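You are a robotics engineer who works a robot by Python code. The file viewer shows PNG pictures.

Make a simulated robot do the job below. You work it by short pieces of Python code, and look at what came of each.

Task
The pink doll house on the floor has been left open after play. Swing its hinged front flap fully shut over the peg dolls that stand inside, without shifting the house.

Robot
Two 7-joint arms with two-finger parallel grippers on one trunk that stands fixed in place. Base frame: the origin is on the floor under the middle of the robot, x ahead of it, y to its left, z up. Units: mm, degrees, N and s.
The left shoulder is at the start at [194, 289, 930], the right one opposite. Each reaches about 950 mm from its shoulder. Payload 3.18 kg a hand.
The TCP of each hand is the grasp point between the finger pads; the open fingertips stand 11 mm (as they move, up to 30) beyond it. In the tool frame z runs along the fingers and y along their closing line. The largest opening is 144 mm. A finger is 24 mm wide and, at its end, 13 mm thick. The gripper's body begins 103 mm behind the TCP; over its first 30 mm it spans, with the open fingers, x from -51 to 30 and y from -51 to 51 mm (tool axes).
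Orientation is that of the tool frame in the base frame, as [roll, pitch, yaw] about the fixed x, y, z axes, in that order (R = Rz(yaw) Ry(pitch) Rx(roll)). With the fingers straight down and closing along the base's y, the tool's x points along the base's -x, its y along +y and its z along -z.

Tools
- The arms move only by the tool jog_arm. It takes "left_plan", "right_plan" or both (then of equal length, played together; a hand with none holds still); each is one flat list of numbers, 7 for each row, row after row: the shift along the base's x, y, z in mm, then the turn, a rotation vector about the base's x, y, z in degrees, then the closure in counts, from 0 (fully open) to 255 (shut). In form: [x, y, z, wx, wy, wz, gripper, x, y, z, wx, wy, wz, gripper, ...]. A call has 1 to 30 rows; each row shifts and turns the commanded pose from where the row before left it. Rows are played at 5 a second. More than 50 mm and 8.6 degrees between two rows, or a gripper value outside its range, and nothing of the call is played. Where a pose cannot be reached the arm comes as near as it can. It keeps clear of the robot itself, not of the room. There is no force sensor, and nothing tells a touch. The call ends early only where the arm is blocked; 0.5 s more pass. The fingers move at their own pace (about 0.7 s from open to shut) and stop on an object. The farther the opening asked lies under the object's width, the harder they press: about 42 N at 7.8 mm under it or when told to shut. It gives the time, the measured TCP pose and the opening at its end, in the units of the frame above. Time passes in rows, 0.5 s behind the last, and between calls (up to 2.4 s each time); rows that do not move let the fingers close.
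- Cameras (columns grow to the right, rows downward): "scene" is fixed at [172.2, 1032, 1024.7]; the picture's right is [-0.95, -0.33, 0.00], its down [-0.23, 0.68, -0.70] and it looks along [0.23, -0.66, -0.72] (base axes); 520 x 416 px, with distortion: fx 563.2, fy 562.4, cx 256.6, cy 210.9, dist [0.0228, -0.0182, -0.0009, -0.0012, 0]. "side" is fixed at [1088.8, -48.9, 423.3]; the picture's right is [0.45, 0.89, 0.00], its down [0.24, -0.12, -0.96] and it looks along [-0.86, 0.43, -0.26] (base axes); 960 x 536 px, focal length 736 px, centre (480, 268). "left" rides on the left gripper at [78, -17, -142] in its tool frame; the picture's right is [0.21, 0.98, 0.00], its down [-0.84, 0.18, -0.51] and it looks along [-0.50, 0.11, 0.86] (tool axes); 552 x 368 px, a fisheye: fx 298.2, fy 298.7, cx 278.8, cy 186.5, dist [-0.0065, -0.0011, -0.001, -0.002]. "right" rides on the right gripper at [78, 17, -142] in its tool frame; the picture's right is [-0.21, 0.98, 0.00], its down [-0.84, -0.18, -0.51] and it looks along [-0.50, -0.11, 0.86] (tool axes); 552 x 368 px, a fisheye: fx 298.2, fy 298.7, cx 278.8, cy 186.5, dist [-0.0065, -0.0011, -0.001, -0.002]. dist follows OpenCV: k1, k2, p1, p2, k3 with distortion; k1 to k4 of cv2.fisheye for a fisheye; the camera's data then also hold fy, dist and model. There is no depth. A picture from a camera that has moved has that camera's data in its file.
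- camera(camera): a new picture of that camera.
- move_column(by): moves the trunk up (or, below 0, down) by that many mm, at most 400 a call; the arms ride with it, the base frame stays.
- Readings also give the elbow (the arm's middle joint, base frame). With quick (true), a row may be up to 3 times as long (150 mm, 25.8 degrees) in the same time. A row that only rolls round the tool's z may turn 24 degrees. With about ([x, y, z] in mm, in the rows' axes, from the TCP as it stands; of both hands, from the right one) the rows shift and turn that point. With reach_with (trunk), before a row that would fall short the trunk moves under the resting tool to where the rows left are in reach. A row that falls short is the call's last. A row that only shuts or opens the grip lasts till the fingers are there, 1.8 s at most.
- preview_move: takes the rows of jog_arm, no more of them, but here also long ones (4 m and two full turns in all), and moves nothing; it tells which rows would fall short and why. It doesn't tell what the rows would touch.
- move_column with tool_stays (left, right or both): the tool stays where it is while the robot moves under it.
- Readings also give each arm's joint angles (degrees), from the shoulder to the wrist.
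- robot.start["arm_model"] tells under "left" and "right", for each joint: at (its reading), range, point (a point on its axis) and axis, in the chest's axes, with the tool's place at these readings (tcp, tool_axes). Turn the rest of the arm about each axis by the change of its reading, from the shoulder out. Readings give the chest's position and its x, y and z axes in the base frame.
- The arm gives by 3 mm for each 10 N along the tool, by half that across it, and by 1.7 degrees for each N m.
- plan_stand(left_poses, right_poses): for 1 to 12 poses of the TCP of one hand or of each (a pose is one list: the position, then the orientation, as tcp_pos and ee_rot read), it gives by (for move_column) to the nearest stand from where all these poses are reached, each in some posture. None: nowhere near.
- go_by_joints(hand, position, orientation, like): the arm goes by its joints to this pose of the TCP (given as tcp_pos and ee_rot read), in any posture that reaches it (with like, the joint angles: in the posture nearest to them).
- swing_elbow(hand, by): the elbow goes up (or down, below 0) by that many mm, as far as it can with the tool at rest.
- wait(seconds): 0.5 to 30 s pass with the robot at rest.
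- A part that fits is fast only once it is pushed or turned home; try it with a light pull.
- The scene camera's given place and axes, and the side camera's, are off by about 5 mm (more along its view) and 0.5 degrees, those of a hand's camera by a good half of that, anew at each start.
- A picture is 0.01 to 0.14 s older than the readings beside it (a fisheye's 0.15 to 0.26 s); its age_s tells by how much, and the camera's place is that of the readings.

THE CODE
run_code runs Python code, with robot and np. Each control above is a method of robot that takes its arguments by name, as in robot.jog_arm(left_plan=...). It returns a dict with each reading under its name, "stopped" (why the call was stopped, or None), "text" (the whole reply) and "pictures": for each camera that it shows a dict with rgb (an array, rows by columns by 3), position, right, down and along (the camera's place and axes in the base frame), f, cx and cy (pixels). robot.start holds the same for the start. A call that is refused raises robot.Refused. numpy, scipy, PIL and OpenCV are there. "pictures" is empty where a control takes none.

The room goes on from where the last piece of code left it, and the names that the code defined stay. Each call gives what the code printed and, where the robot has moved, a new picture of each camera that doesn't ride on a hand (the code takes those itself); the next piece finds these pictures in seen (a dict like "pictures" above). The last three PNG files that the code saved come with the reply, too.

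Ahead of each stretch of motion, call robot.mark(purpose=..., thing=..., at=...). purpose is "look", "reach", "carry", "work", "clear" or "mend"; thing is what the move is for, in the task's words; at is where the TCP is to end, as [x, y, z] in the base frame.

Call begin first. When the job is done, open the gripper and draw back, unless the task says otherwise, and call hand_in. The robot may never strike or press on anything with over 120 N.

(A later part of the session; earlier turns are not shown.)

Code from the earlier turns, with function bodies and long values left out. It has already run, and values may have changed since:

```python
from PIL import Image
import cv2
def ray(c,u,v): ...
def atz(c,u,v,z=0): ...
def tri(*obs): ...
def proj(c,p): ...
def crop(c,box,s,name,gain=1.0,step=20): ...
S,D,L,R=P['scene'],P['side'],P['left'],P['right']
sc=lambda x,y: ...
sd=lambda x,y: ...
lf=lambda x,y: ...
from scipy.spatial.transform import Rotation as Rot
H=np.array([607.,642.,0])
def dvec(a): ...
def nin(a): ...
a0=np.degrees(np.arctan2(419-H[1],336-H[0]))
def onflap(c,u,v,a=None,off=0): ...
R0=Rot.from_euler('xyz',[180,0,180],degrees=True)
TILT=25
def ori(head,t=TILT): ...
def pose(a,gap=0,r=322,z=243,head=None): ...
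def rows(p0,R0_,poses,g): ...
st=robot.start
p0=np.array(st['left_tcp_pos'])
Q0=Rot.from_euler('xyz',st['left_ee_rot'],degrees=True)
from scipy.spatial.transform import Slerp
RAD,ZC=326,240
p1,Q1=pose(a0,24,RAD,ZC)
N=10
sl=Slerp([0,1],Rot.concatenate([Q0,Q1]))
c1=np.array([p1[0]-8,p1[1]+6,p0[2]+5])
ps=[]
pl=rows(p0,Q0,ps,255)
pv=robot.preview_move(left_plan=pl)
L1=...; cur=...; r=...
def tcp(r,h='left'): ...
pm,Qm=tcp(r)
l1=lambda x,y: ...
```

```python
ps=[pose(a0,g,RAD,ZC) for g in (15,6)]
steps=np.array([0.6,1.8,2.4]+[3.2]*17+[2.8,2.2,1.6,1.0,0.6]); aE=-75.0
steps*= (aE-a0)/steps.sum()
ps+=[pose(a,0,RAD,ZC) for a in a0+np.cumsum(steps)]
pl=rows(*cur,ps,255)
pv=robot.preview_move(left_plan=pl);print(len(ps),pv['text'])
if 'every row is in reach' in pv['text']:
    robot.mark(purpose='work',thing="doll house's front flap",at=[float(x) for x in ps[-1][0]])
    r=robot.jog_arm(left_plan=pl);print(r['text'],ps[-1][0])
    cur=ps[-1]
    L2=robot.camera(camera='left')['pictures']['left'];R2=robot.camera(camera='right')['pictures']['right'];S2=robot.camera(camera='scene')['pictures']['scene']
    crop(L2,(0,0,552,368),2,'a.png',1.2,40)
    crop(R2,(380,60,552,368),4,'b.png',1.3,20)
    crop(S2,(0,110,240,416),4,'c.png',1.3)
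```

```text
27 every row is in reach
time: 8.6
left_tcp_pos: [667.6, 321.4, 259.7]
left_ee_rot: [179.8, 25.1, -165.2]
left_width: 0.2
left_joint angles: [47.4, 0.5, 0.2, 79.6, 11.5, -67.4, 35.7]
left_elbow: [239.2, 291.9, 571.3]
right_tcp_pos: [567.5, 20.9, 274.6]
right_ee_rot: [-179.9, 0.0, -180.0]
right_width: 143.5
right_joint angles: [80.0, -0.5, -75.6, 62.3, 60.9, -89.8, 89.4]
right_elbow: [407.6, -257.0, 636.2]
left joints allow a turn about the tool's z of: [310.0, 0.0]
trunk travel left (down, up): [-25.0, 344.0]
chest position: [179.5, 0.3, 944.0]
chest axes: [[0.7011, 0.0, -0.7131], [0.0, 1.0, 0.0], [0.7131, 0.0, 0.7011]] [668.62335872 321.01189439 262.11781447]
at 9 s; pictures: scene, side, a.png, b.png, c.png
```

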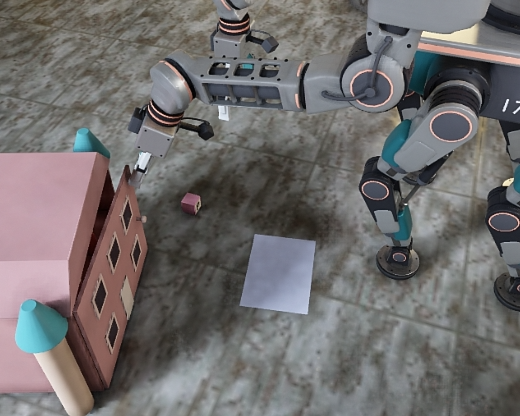

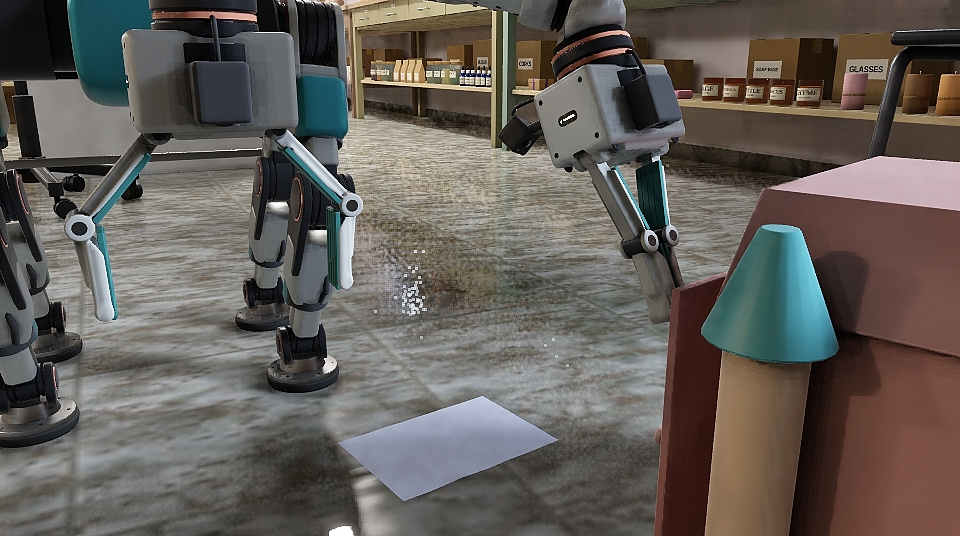

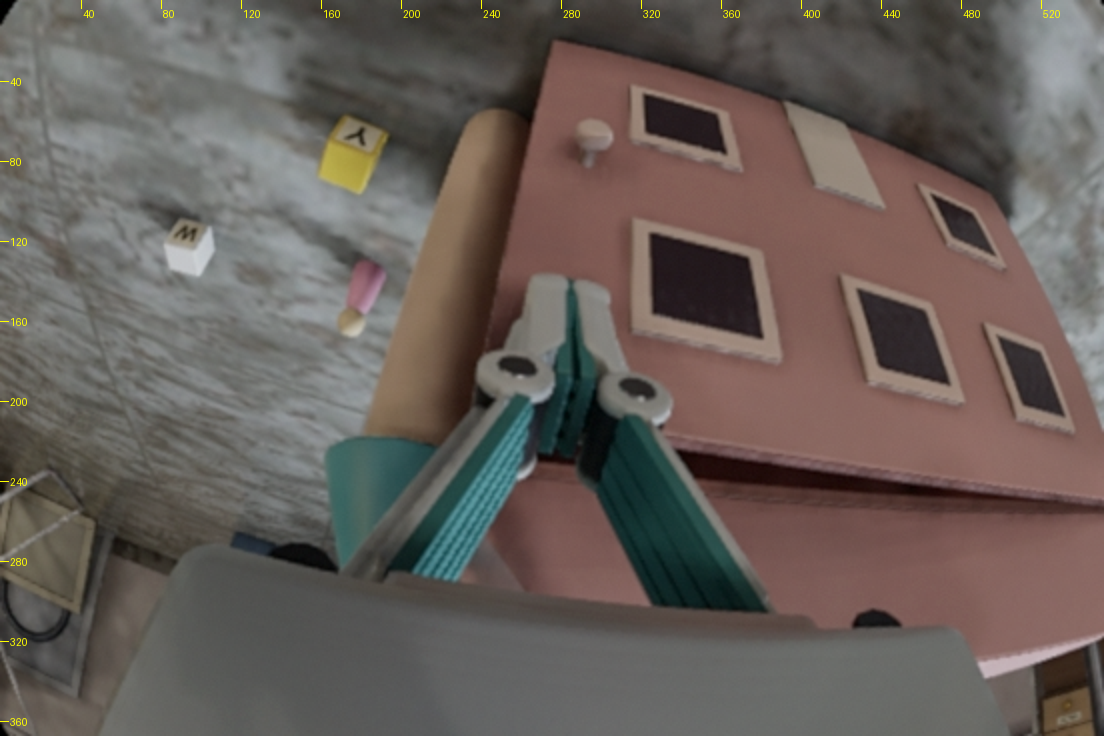

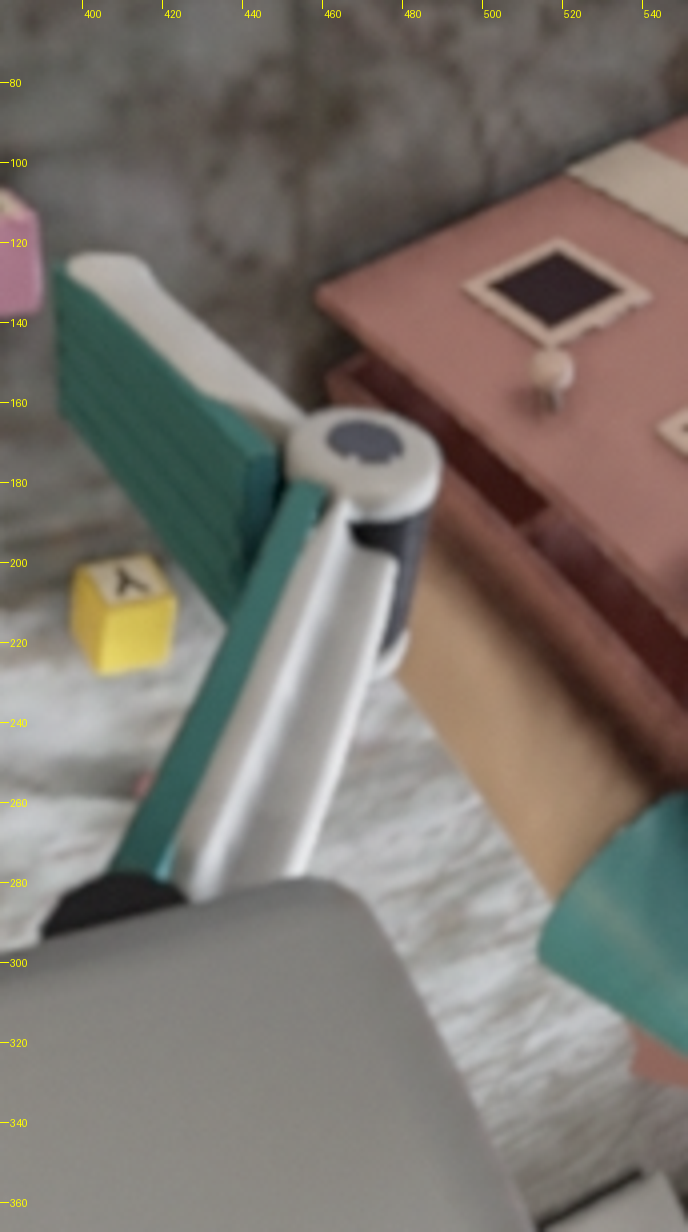

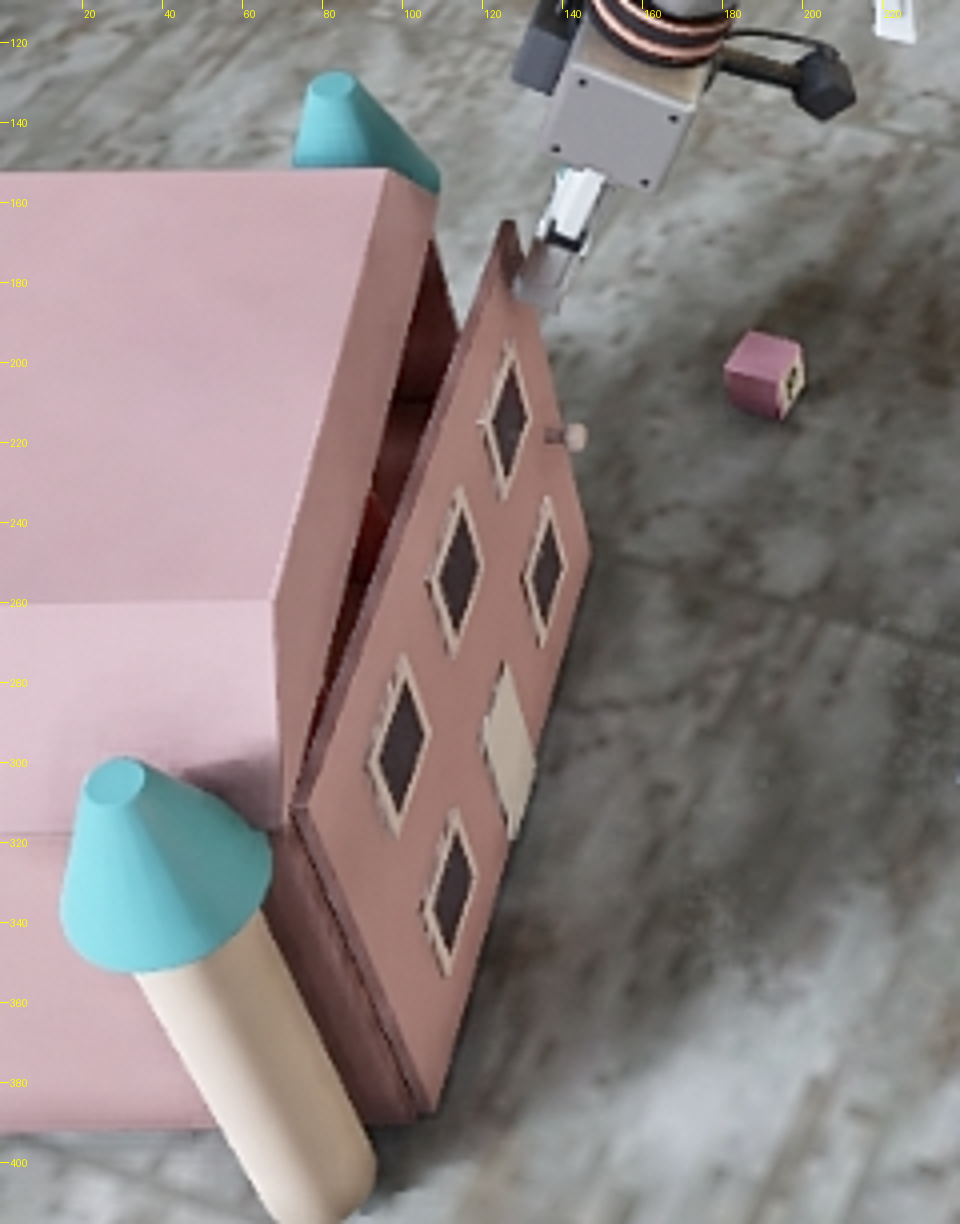

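```python
s2=lambda x,y:(S2,x/4-.5,y/4-.5+110)
r2=lambda x,y:(R2,x/4-.5+380,y/4-.5+60)
l2=lambda x,y:(L2,x/2-.5,y/2-.5)
# house front direction from roof edge & floor edge
A=atz(*sc(388,169),341);B=atz(*sc(272,600),341);print('roof dir',np.degrees(np.arctan2(*(A-B)[[1,0]])))
A=atz(*sc(517,553));B=atz(*sc(416,1120));print('floor dir',np.degrees(np.arctan2(*(A-B)[[1,0]])))
n=nin(-70.2)
fi=atz(*s2(501,220),266);fo=atz(*s2(515,220),266);hi=atz(*s2(292,806),266);ho=atz(*s2(307,806),266);hw=atz(*s2(432,236),266)
print(fi,fo,hi,ho,hw,'flap dir',np.degrees(np.arctan2(*(fo-ho)[[1,0]])),'gap',(hw-fi)@n,'thick',(fi-fo)@n)
print('bottom scene',(atz(*sc(517,553),3)-atz(*s2(591,553),3))@n)
print('bottom right',(atz(*r2(326,376),3)-atz(*r2(316,293),3))@n)
pm,Qm=tcp(r);tip=pm+Qm.apply([-12,0,30]);print('tip',tip,'angle',np.degrees(np.arctan2(*(tip-H)[[1,0]])))
c=tri(l2(553,39),r2(316,292));print(c,np.degrees(np.arctan2(*(c[0]-H)[[1,0]])))
D2=robot.camera(camera='side')['pictures']['side']
crop(D2,(610,200,760,400),6,'a.png',1.5,10)
crop(S2,(85,140,165,260),10,'b.png',1.4,10)
crop(S,(85,140,165,260),10,'c.png',1.4,10)
```

```text
roof dir -69.66857536784198
floor dir -69.70230937960486
[706.51309371 301.26983929 266.        ] [699.81716234 298.95224924 266.        ] [615.7125923  644.02785248 266.        ] [610.08125695 642.10605575 266.        ] [733.4204006  323.49790805 266.        ] flap dir -75.3451263094905 gap 32.84605738027666 thick 7.085128685879527
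bottom scene 43.71430702529621
bottom right 40.30935620615871
tip [690.38325372 327.52790829 237.62349461] angle -75.14957622463594
(array([696.9, 309.9, -11.3]), [4.0, 4.0]) -74.85296436655368
at 9 s; pictures: a.png, b.png, c.png
```

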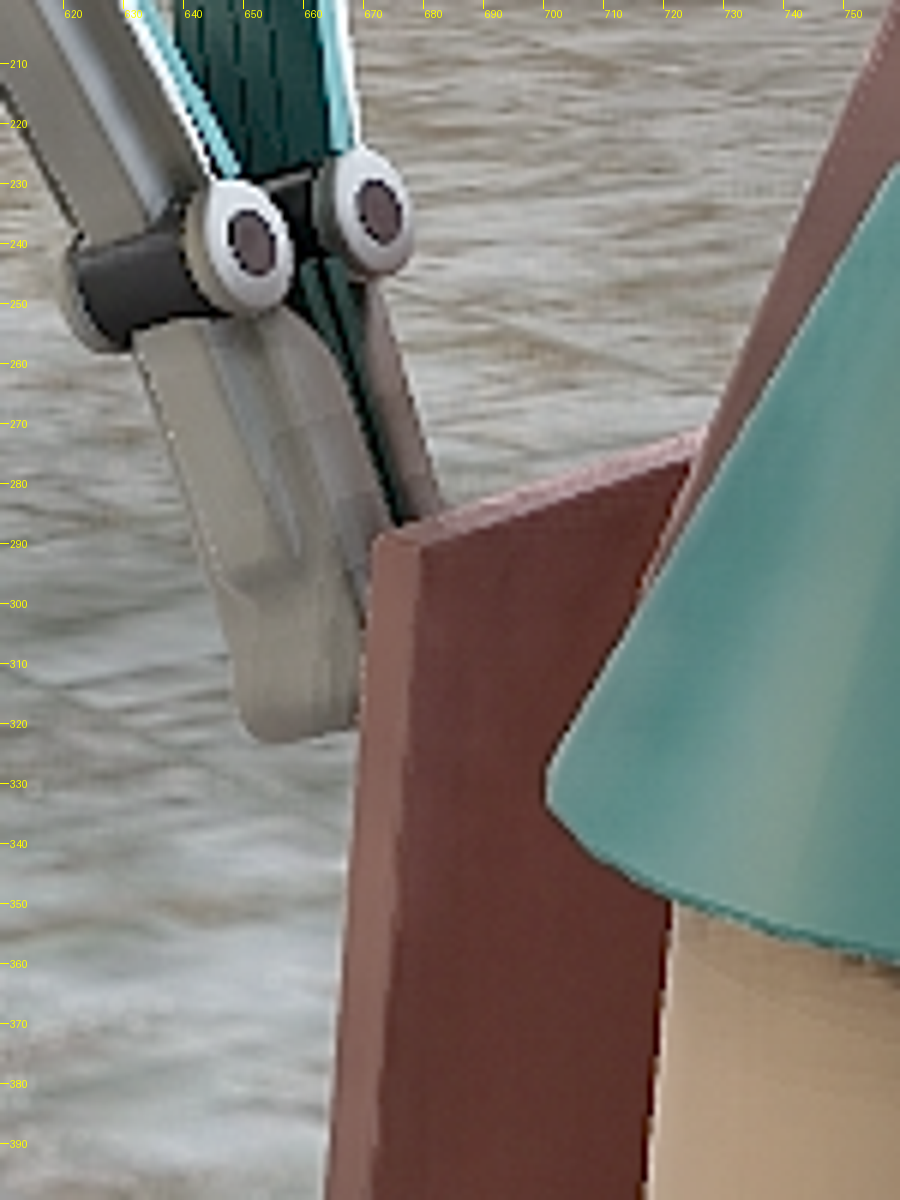

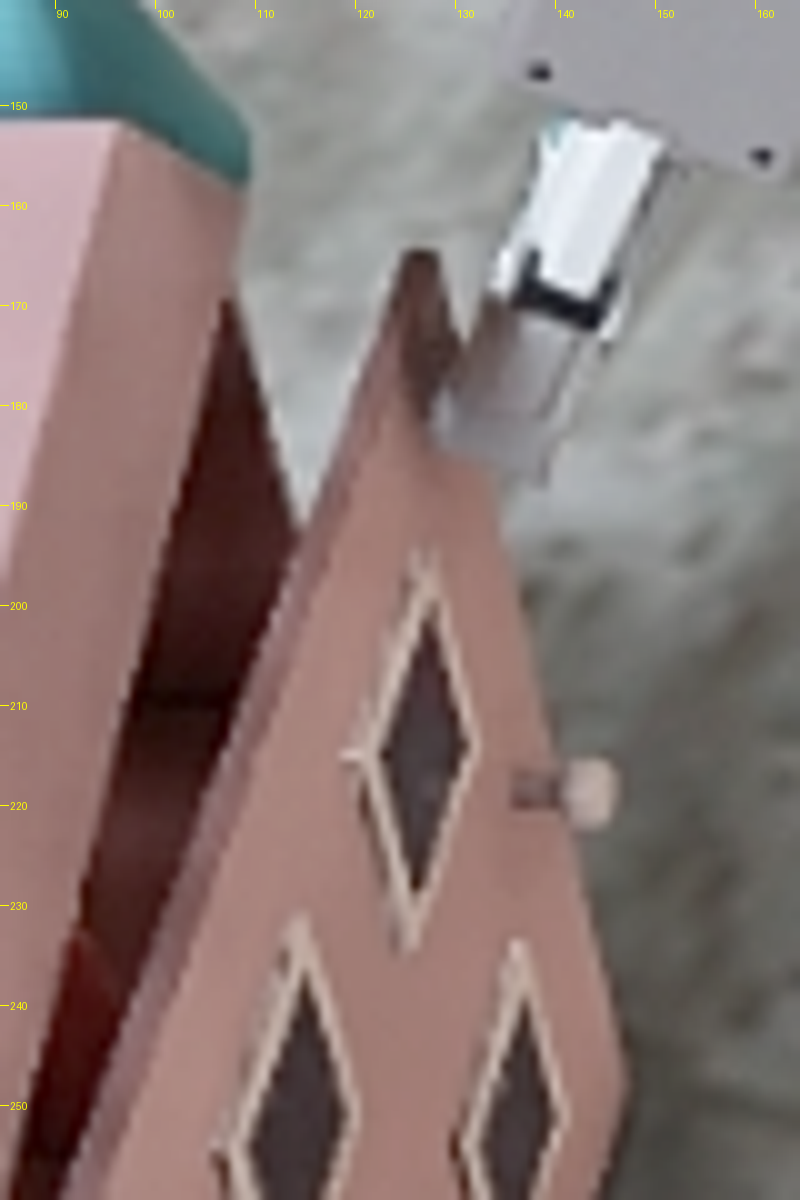

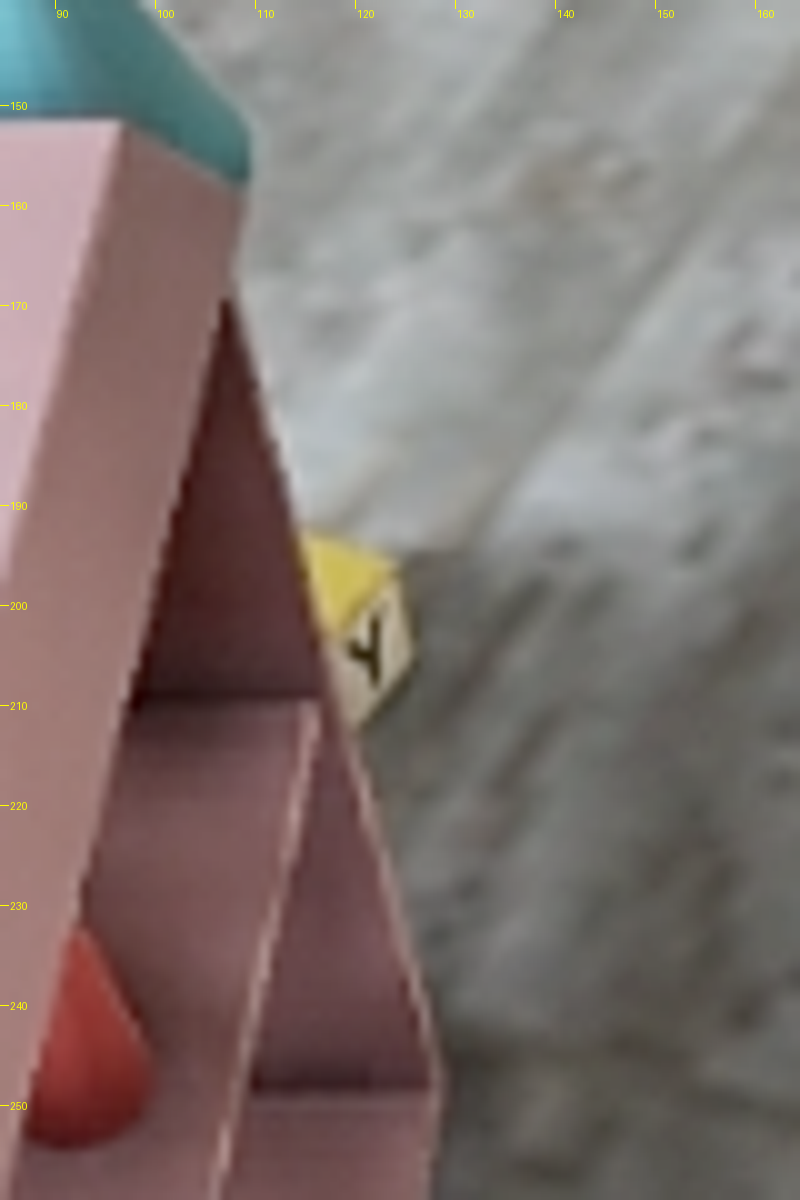

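```python
ps=[pose(a,0,RAD,ZC) for a in (-74.3,-73.2,-72.1,-71.2,-70.5,-70.0,-69.7,-69.55)]
pl=rows(*cur,ps,255)
pv=robot.preview_move(left_plan=pl);print(len(ps),pv['text'])
if 'every row is in reach' in pv['text']:
    robot.mark(purpose='work',thing="doll house's front flap",at=[float(x) for x in ps[-1][0]])
    r=robot.jog_arm(left_plan=pl);print(r['text'],ps[-1][0])
    cur=ps[-1]
    L3=robot.camera(camera='left')['pictures']['left'];R3=robot.camera(camera='right')['pictures']['right'];S3=robot.camera(camera='scene')['pictures']['scene']
    crop(L3,(0,0,552,368),2,'a.png',1.2,40)
    crop(R3,(440,100,552,300),6,'b.png',1.4,20)
    crop(S3,(0,110,240,416),4,'c.png',1.3)
```

```text
8 every row is in reach
time: 10.6
left_tcp_pos: [698.9, 329.6, 260.9]
left_ee_rot: [179.8, 25.1, -159.9]
left_width: 0.2
left_joint angles: [53.0, 1.5, -1.7, 73.4, 9.6, -67.8, 43.8]
left_elbow: [272.0, 296.0, 574.4]
right_tcp_pos: [567.6, 20.8, 274.7]
right_ee_rot: [-179.9, 0.0, -180.0]
right_width: 144.3
right_joint angles: [80.1, -0.5, -75.5, 62.5, 60.9, -90.0, 89.5]
right_elbow: [407.6, -257.0, 636.2]
left joints allow a turn about the tool's z of: [310.0, 0.0]
trunk travel left (down, up): [-25.0, 344.0]
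chest position: [178.8, -1.3, 944.3]
chest axes: [[0.6998, 0.0, -0.7143], [0.0, 1.0, 0.0], [0.7143, 0.0, 0.6998]] [698.83129737 328.31573979 262.11781447]
at 11 s; pictures: scene, side, a.png, b.png, c.png
```

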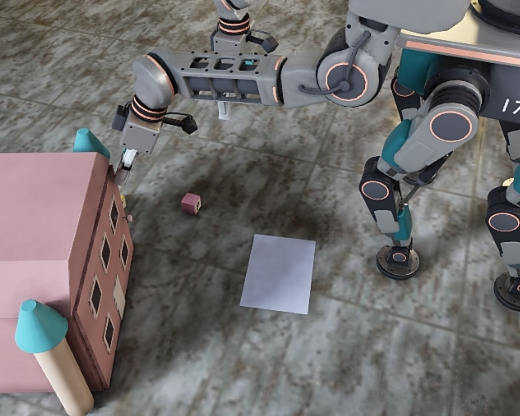

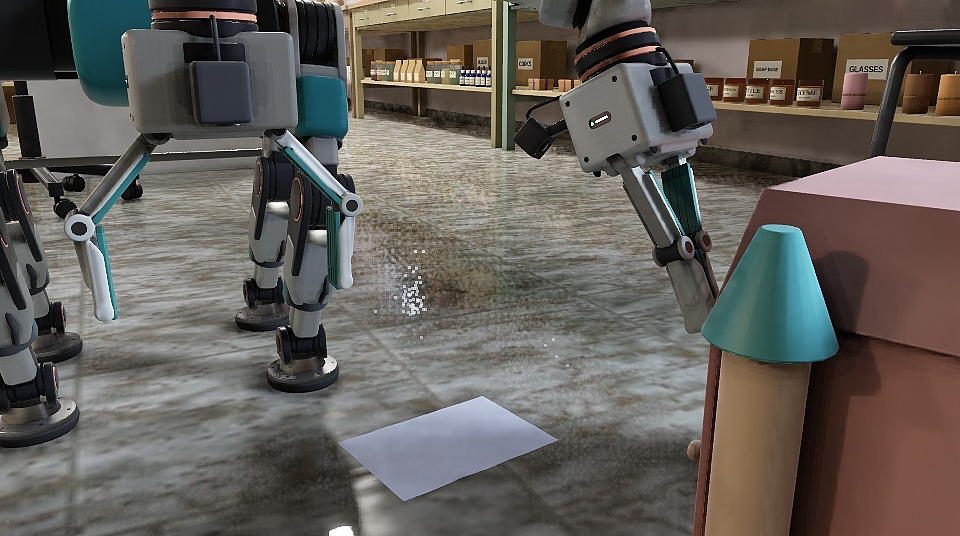

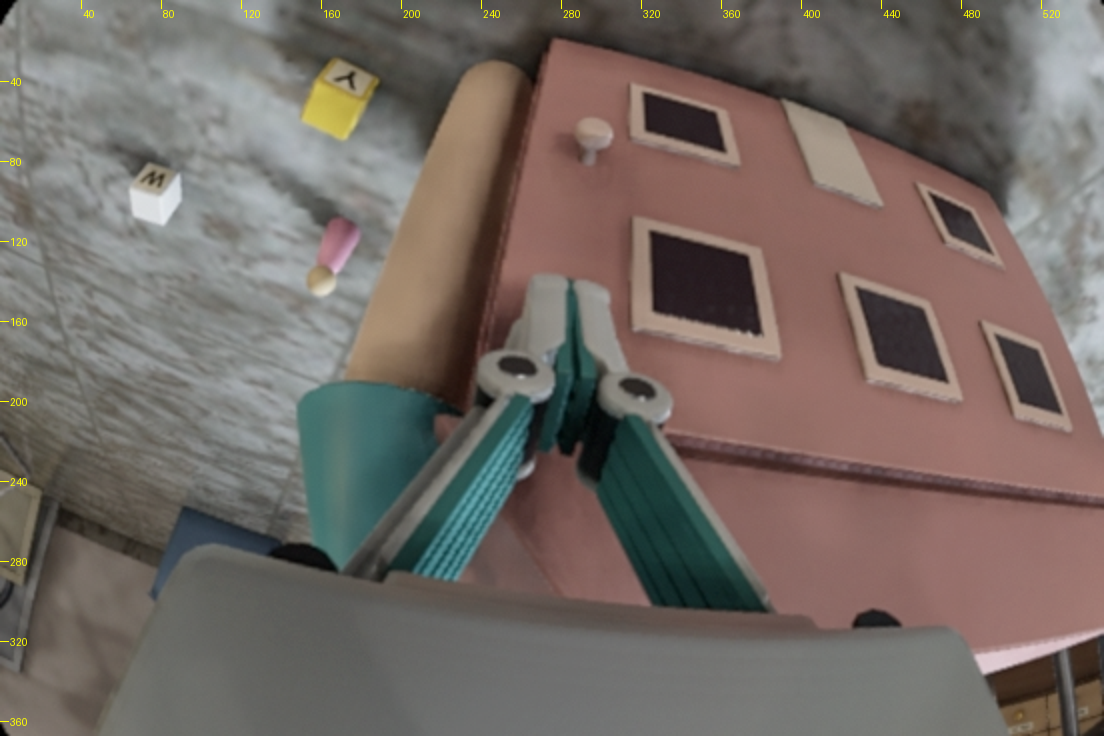

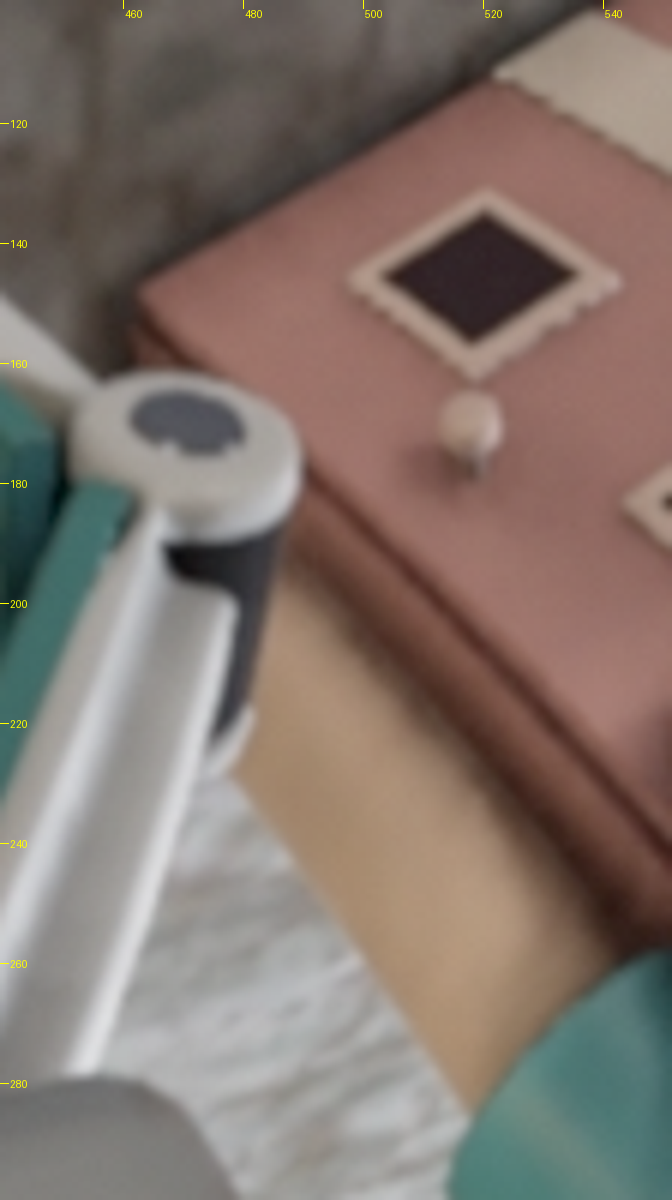

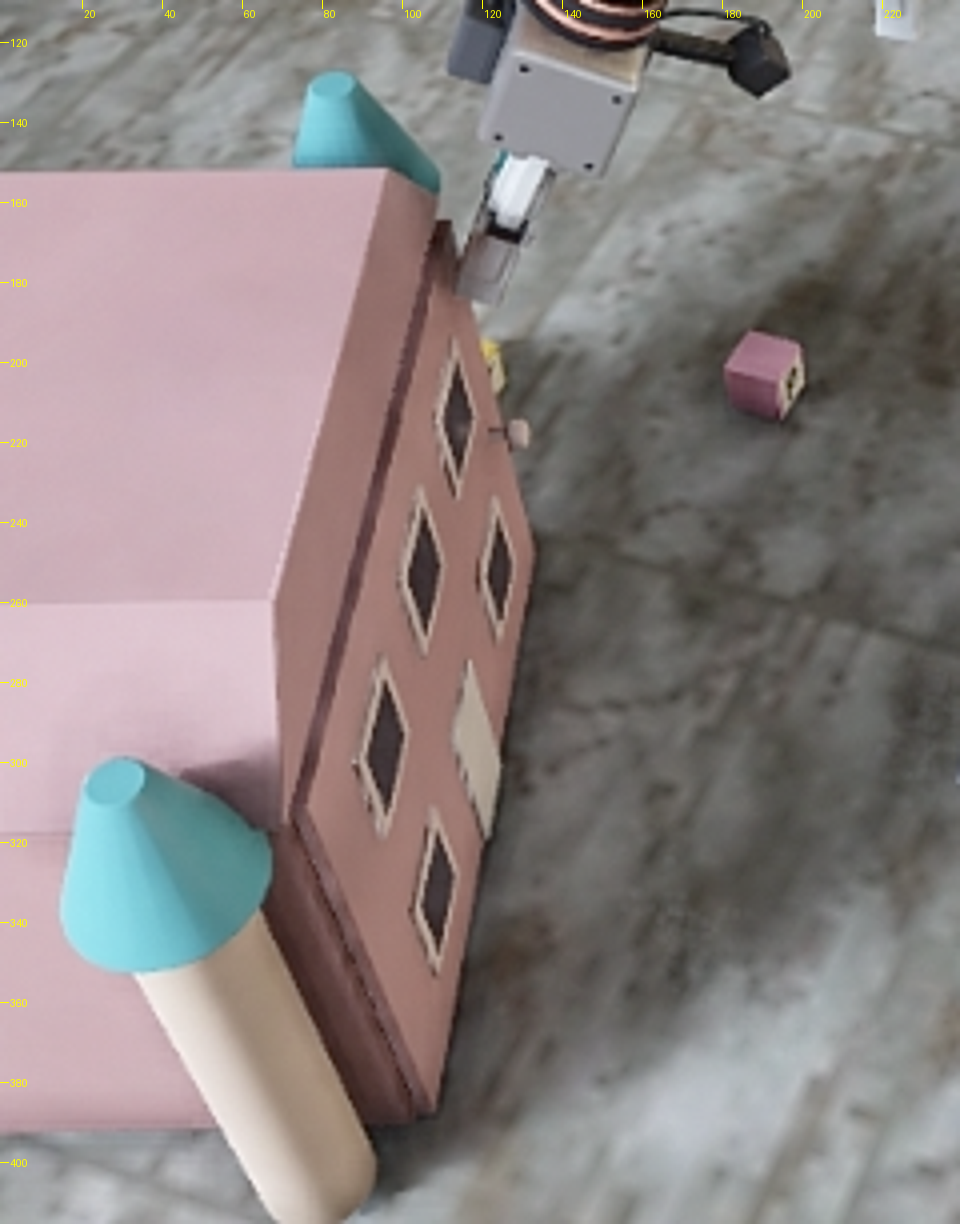

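```python
from scipy.ndimage import map_coordinates
def edge(c,pa,pb,half=3.0,n=40,sign=None):
    g=c['rgb'].astype(float).mean(2);pa=np.array(pa,float);pb=np.array(pb,float)
    t=(pb-pa)/np.linalg.norm(pb-pa);nn=np.array([-t[1],t[0]]);o=np.arange(-half,half+.01,.1);out=[]
    for s in np.linspace(0,1,n):
        p=pa+s*(pb-pa)
        prof=np.mean([map_coordinates(g,[(p[1]+k*t[1]+o*nn[1]),(p[0]+k*t[0]+o*nn[0])],order=3) for k in (-1,0,1)],0)
        d=np.gradient(prof);d=np.abs(d) if sign is None else d*sign
        out.append(p+o[np.argmax(d)]*nn)
    return np.array(out)
def linefit(c,pts,z):
    W=np.array([atz(c,*p,z) for p in pts]);s=W@dvec(-70);q=W@nin(-70);k=np.polyfit(s,q,1)
    return round(-70+np.degrees(np.arctan(k[0])),2),np.polyval(k,[H@dvec(-70),H@dvec(-70)+350]).round(1),np.std(q-np.polyval(k,s)).round(2)
cv=lambda x,y:(x/4-.5,y/4-.5+110)
print('roof edge',linefit(S3,edge(S3,cv(383,188),cv(278,580),2),341))
print('flap top outer',linefit(S3,edge(S3,cv(432,280),cv(313,780),2,sign=1),266))
print('flap top inner',linefit(S3,edge(S3,cv(419,280),cv(298,780),2,sign=-1),266))
print('flap bottom',linefit(S3,edge(S3,cv(531,575),cv(441,1090),2),6))
def shift(a,b,box):
    A=cv2.cvtColor(a['rgb'],cv2.COLOR_RGB2GRAY)[box[1]:box[3],box[0]:box[2]].astype(np.float32);B=cv2.cvtColor(b['rgb'],cv2.COLOR_RGB2GRAY)[box[1]:box[3],box[0]:box[2]].astype(np.float32)
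    w=np.eye(2,3,dtype=np.float32);_,w=cv2.findTransformECC(A,B,w,cv2.MOTION_TRANSLATION);return w[:,2].round(2)
D3=robot.camera(camera='side')['pictures']['side']
print('house shift px',shift(D,D3,(765,150,880,370)),shift(S,S3,(5,290,66,400)))
crop(D3,(670,280,760,536),5,'a.png',1.6,10)
crop(S3,(60,140,150,330),6,'b.png',1.4,10)
crop(L3,(320,190,552,290),5,'c.png',1.4,20)
```

```text
roof edge (np.float64(-69.41), array([796.9, 800.5]), np.float64(0.14))
flap top outer (np.float64(-69.28), array([790.1, 794.5]), np.float64(2.62))
flap top inner (np.float64(-69.15), array([796.2, 801.4]), np.float64(2.25))
flap bottom (np.float64(-70.06), array([790.5, 790.2]), np.float64(0.9))
house shift px [-0.    0.01] [-0.03 -0.06]
at 11 s; pictures: a.png, b.png, c.png
```

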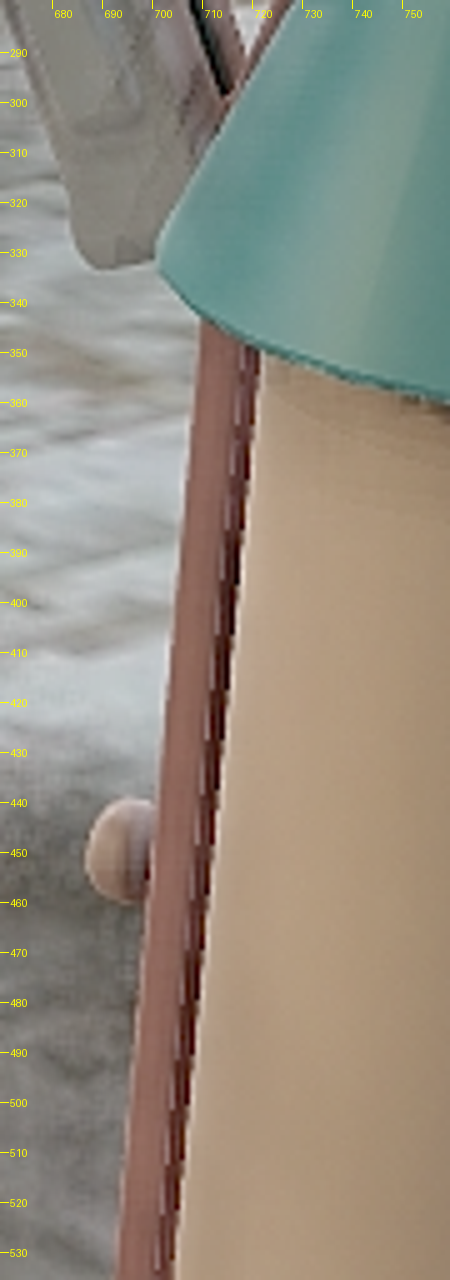

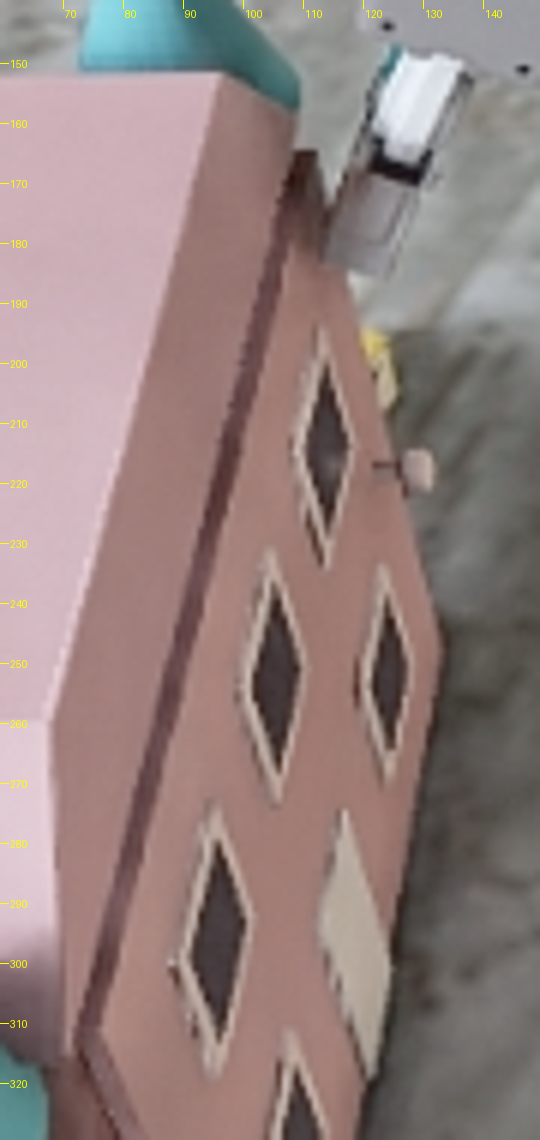

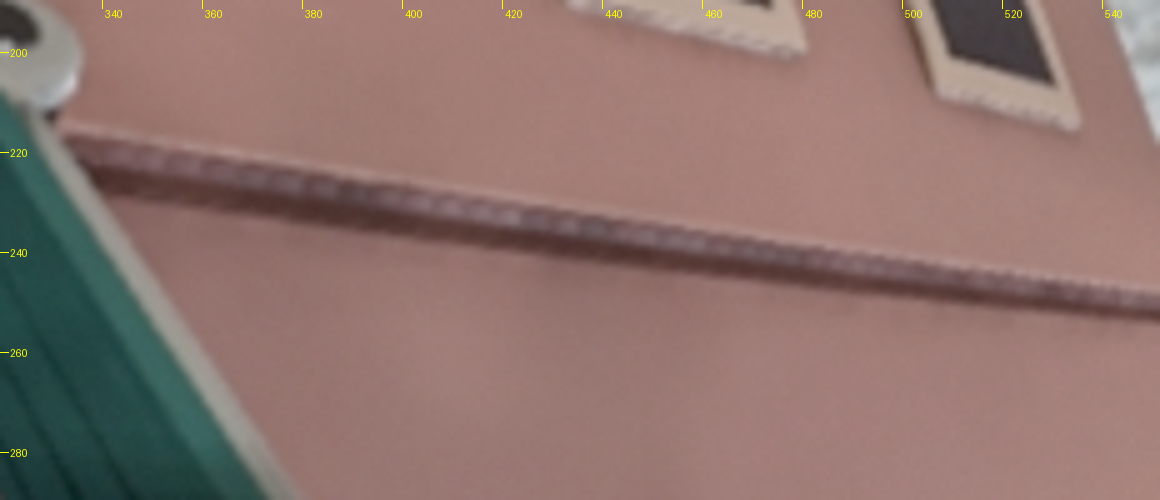

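```python
def avg(cam,k=6):
    ims=[robot.camera(camera=cam)['pictures'][cam] for _ in range(k)]
    c=dict(ims[0]);c['rgb']=np.mean([i['rgb'] for i in ims],0);return c
S4=avg('scene')
# rectify onto a horizontal plane, along the house front
def rect(c,z,ang=-69.5,s=(-10,370),q=(-25,25),res=0.25):
    ss=np.arange(*s,1.0);qq=np.arange(*q,res)
    Pw=H[None,None]+ss[None,:,None]*dvec(ang)+qq[:,None,None]*nin(ang)+np.array([0,0,z])
    uv=proj(c,Pw.reshape(-1,3))
    return np.stack([map_coordinates(c['rgb'][...,k].astype(float),[uv[:,1],uv[:,0]],order=3).reshape(len(qq),len(ss)) for k in range(3)],-1),ss,qq
ims=[]
for c,z in ((S,266),(S4,266),(S4,341),(S,4),(S4,4)):
    im,ss,qq=rect(c,z);ims.append(im);ims.append(np.full((4,len(ss),3),255.))
    g=im[...,0]
    print('z',z)
    for s_ in range(30,331,50):
        pr=g[:,s_+10-12:s_+10+12].mean(1);d=np.gradient(pr)
        print('   s',s_,'fall',qq[np.argmin(d[20:-20])+20],'rise',qq[np.argmax(d[20:-20])+20])
Image.fromarray(np.clip(np.vstack(ims)*1.3,0,255).astype(np.uint8)).resize((380*3,1020),Image.BICUBIC).save('a.png')
D4=avg('side',3);crop(D4,(690,380,730,440),16,'b.png',1.5,5);crop(D,(690,380,730,440),16,'c.png',1.5,5)
```

```text
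z 266
   s 30 fall 16.25 rise 9.25
   s 80 fall 6.25 rise 9.0
   s 130 fall 11.25 rise 8.75
   s 180 fall 10.75 rise 8.25
   s 230 fall 10.75 rise 8.0
   s 280 fall -14.0 rise 7.75
   s 330 fall 4.0 rise 7.75
z 266
   s 30 fall 2.75 rise -16.5
   s 80 fall 2.5 rise 9.0
   s 130 fall 2.0 rise -17.5
   s 180 fall 1.5 rise 8.25
   s 230 fall 1.0 rise -18.25
   s 280 fall 0.5 rise 8.0
   s 330 fall -6.5 rise 7.75
z 341
   s 30 fall 8.75 rise -18.75
   s 80 fall 9.75 rise 7.25
   s 130 fall 9.75 rise 7.25
   s 180 fall 9.75 rise 7.0
   s 230 fall 10.25 rise 7.25
   s 280 fall -19.75 rise 7.5
   s 330 fall -3.0 rise -14.0
z 4
   s 30 fall 14.25 rise 19.0
   s 80 fall -18.5 rise -15.25
   s 130 fall 3.5 rise -4.0
   s 180 fall 0.0 rise -13.75
   s 230 fall 5.25 rise 9.0
   s 280 fall 4.75 rise 8.75
   s 330 fall 4.0 rise 7.5
z 4
   s 30 fall -2.0 rise 1.25
   s 80 fall 12.75 rise 0.75
   s 130 fall 12.5 rise 0.25
   s 180 fall -6.75 rise -2.75
   s 230 fall -4.25 rise -0.75
   s 280 fall -5.0 rise -1.0
   s 330 fall 10.25 rise -1.75
at 11 s; pictures: a.png, b.png, c.png
```

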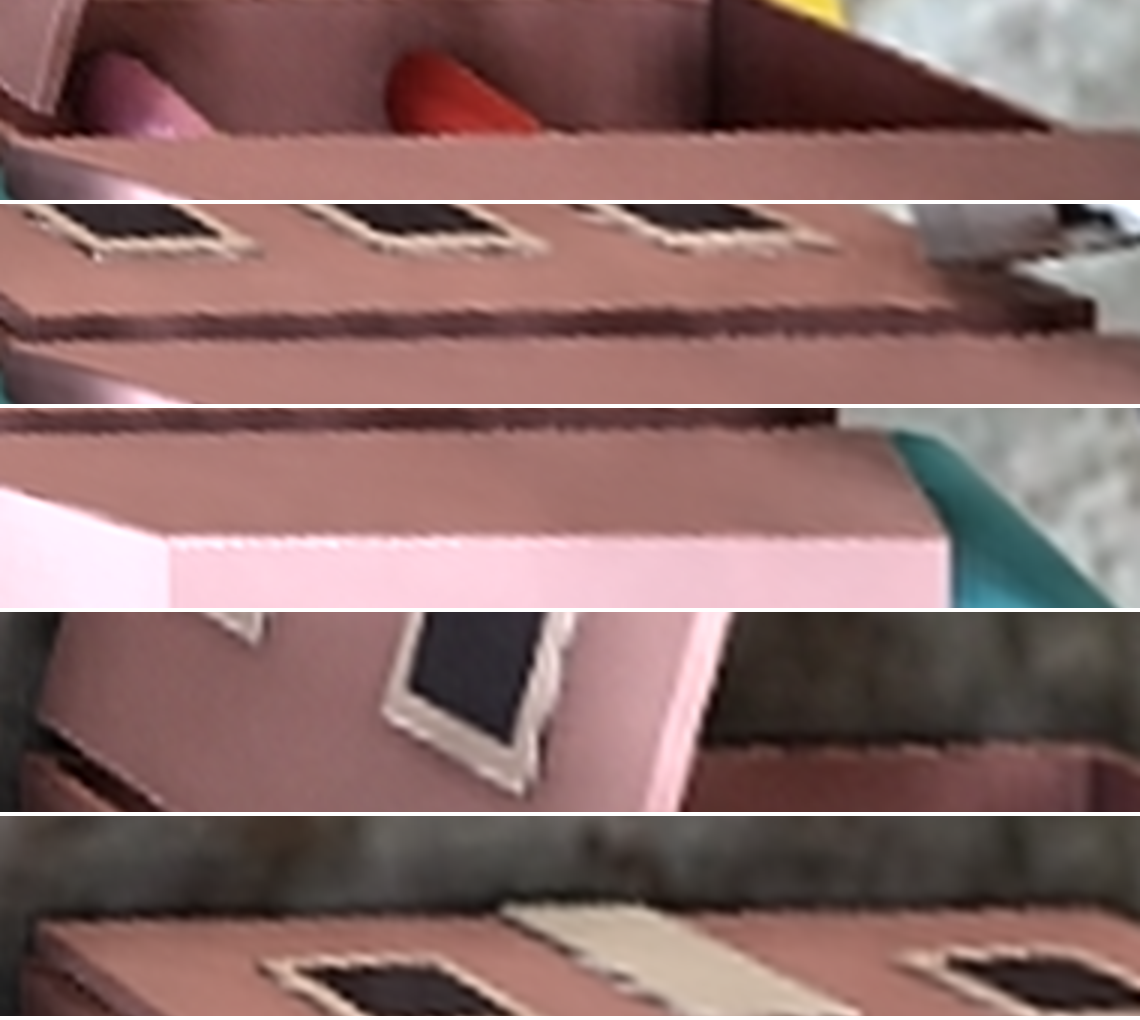

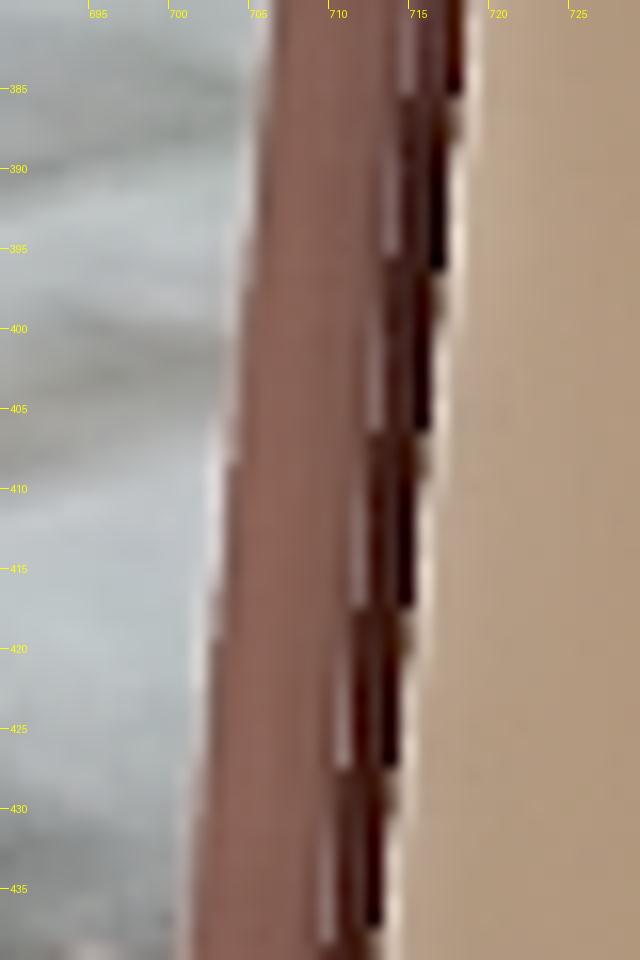

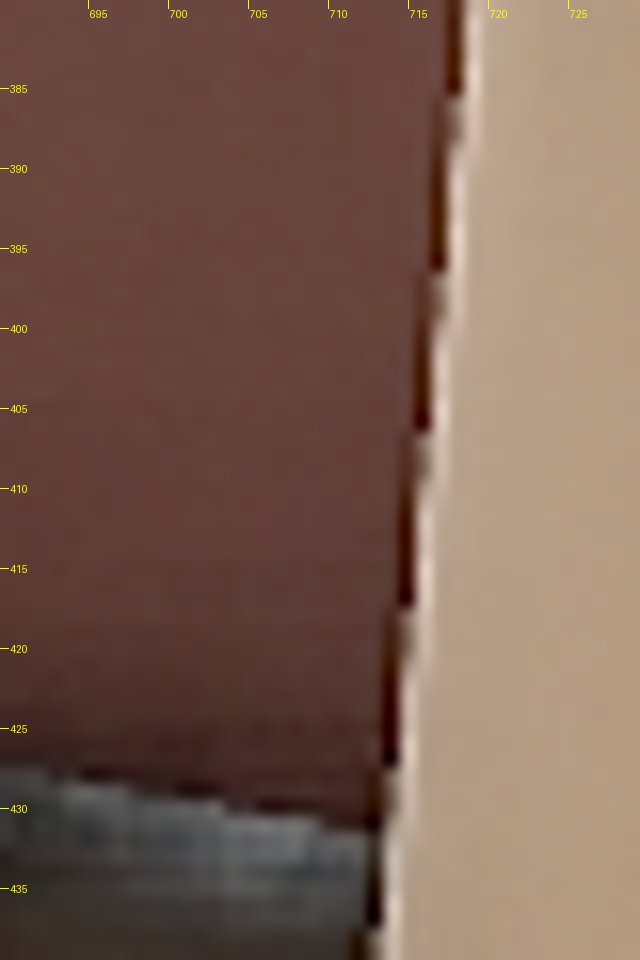

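```python
ps=[pose(a,0,RAD,ZC) for a in (-69.4,-69.25)]
robot.mark(purpose='work',thing="doll house's front flap",at=[float(x) for x in ps[-1][0]])
r=robot.jog_arm(left_plan=rows(*cur,ps,255));print(r['left_tcp_pos'],r['left_ee_rot'],r['stopped'],ps[-1][0]);cur=ps[-1]
S5=avg('scene');D5=avg('side',3)
def seam(c):
    im,ss,qq=rect(c,266,q=(-4,14),res=0.1);g=im[...,0];out=[]
    for s_ in range(30,281,25):
        d=np.gradient(g[:,s_+10-12:s_+10+12].mean(1));out.append(round(float(qq[np.argmax(d)]-qq[np.argmin(d)]),1))
    return out
print(seam(S4));print(seam(S5))
print('house shift px',shift(D,D5,(765,150,880,370)),shift(S,S5,(5,290,66,400)),'knob',shift(D4,D5,(680,432,704,468)))
crop(D5,(690,380,730,440),16,'b.png',1.5,5)
```

```text
[698.6, 328.9, 261.1] [179.7, 25.0, -159.5] None [700.47247801 328.80086504 262.11781447]
[6.5, 6.4, 6.5, 6.5, 6.6, 6.7, 6.6, 6.9, 7.0, 7.2, 7.4]
[6.4, 6.4, 6.4, 6.5, 6.5, 6.5, 6.4, 6.3, 6.4, 6.7, 6.7]
Traceback (most recent call last):
  File "code12", line 11, in <module>
    print('house shift px',shift(D,D5,(765,150,880,370)),shift(S,S5,(5,290,66,400)),'knob',shift(D4,D5,(680,432,704,468)))
                           ~~~~~^^^^^^^^^^^^^^^^^^^^^^^^
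  File "code10", line 20, in shift
    A=cv2.cvtColor(a['rgb'],cv2.COLOR_RGB2GRAY)[box[1]:box[3],box[0]:box[2]].astype(np.float32);B=cv2.cvtColor(b['rgb'],cv2.COLOR_RGB2GRAY)[box[1]:box[3],box[0]:box[2]].astype(np.float32)
                                                                                                  ~~~~~~~~~~~~^^^^^^^^^^^^^^^^^^^^^^^^^^^^^
cv2.error: OpenCV(4.12.0) /io/opencv/modules/imgproc/src/color.simd_helpers.hpp:94: error: (-2:Unspecified error) in function 'cv::impl::{anonymous}::CvtHelper<VScn, VDcn, VDepth, sizePolicy>::CvtHelper(cv::InputArray, cv::OutputArray, int) [with VScn = cv::impl::{anonymous}::Set<3, 4>; VDcn = cv::impl::{anonymous}::Set<1>; VDepth = cv::impl::{anonymous}::Set<0, 2, 5>; cv::impl::{anonymous}::SizePolicy sizePolicy = cv::impl::<unnamed>::NONE; cv::InputArray = const cv::_InputArray&; cv::OutputArray = const cv::_OutputArray&]'
> Unsupported depth of input image:
>     'VDepth::contains(depth)'
> where
>     'depth' is 6 (CV_64F)
at 11 s; pictures: scene, side
```

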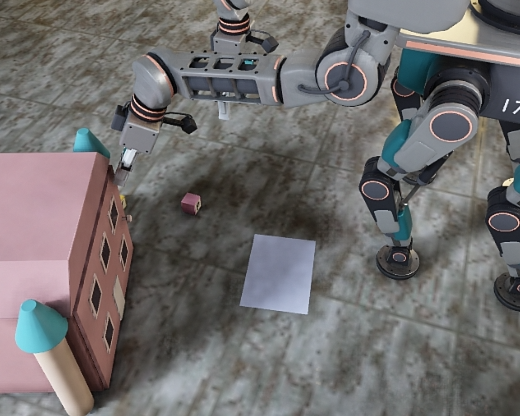

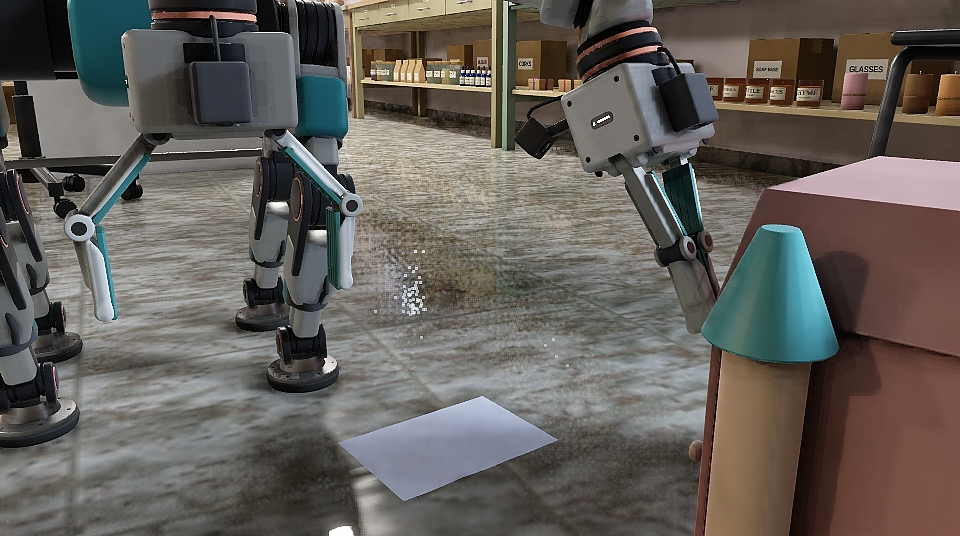

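```python
def shift(a,b,box):
    A,B=[c['rgb'].astype(np.float32).mean(2)[box[1]:box[3],box[0]:box[2]].copy() for c in (a,b)]
    w=np.eye(2,3,dtype=np.float32);_,w=cv2.findTransformECC(A,B,w,cv2.MOTION_TRANSLATION);return w[:,2].round(2)
print('house shift px',shift(D,D5,(765,150,880,370)),shift(S,S5,(5,290,66,400)))
n=nin(-69.4)
ps=[(cur[0]-b*n+[0,0,u],cur[1]) for b,u in ((10,1),(32,9),(60,25),(88,45),(110,63),(122,74))]
pl=rows(*cur,ps,[255,200,120,40,0,0])
pv=robot.preview_move(left_plan=pl);print(pv['text'])
if 'every row is in reach' in pv['text']:
    robot.mark(purpose='clear',thing="doll house's front flap",at=[float(x) for x in ps[-1][0]])
    r=robot.jog_arm(left_plan=pl);print(r['text']);cur=ps[-1]
    S6=avg('scene');D6=avg('side',3);print(seam(S6))
    print('house shift px',shift(D,D6,(765,150,880,370)),shift(S,S6,(5,290,66,400)),'knob',shift(D5,D6,(682,432,706,468)))
    crop(S6,(0,110,240,416),4,'a.png',1.3)
    crop(robot.camera(camera='left')['pictures']['left'],(0,0,552,368),2,'b.png',1.2,40)
    crop(robot.camera(camera='right')['pictures']['right'],(300,60,552,368),3,'c.png',1.3,20)
```

```text
house shift px [-0.01 -0.01] [-0.06 -0.04]
every row is in reach
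time: 13.0
left_tcp_pos: [585.9, 284.2, 334.4]
left_ee_rot: [179.9, 25.3, -159.4]
left_width: 143.6
left_joint angles: [34.4, 4.0, -9.9, 105.8, 13.7, -86.4, 58.0]
left_elbow: [151.4, 311.3, 566.6]
right_tcp_pos: [567.4, 20.9, 274.5]
right_ee_rot: [-179.9, 0.0, -180.0]
right_width: 143.7
right_joint angles: [80.0, -0.5, -75.6, 62.2, 60.9, -89.8, 89.4]
right_elbow: [407.6, -257.0, 636.2]
left joints allow a turn about the tool's z of: [330.0, 0.0]
trunk travel left (down, up): [-25.0, 344.0]
chest position: [178.5, -1.3, 944.8]
chest axes: [[0.7012, 0.0, -0.713], [0.0, 1.0, 0.0], [0.713, 0.0, 0.7012]]
[6.6, 6.4, 6.4, 6.5, 6.6, 6.5, 6.4, 6.3, 6.3, 6.7, 6.7]
house shift px [-0.   -0.02] [0.03 0.11] knob [-0.01 -0.17]
at 13 s; pictures: scene, side, a.png, b.png, c.png
```

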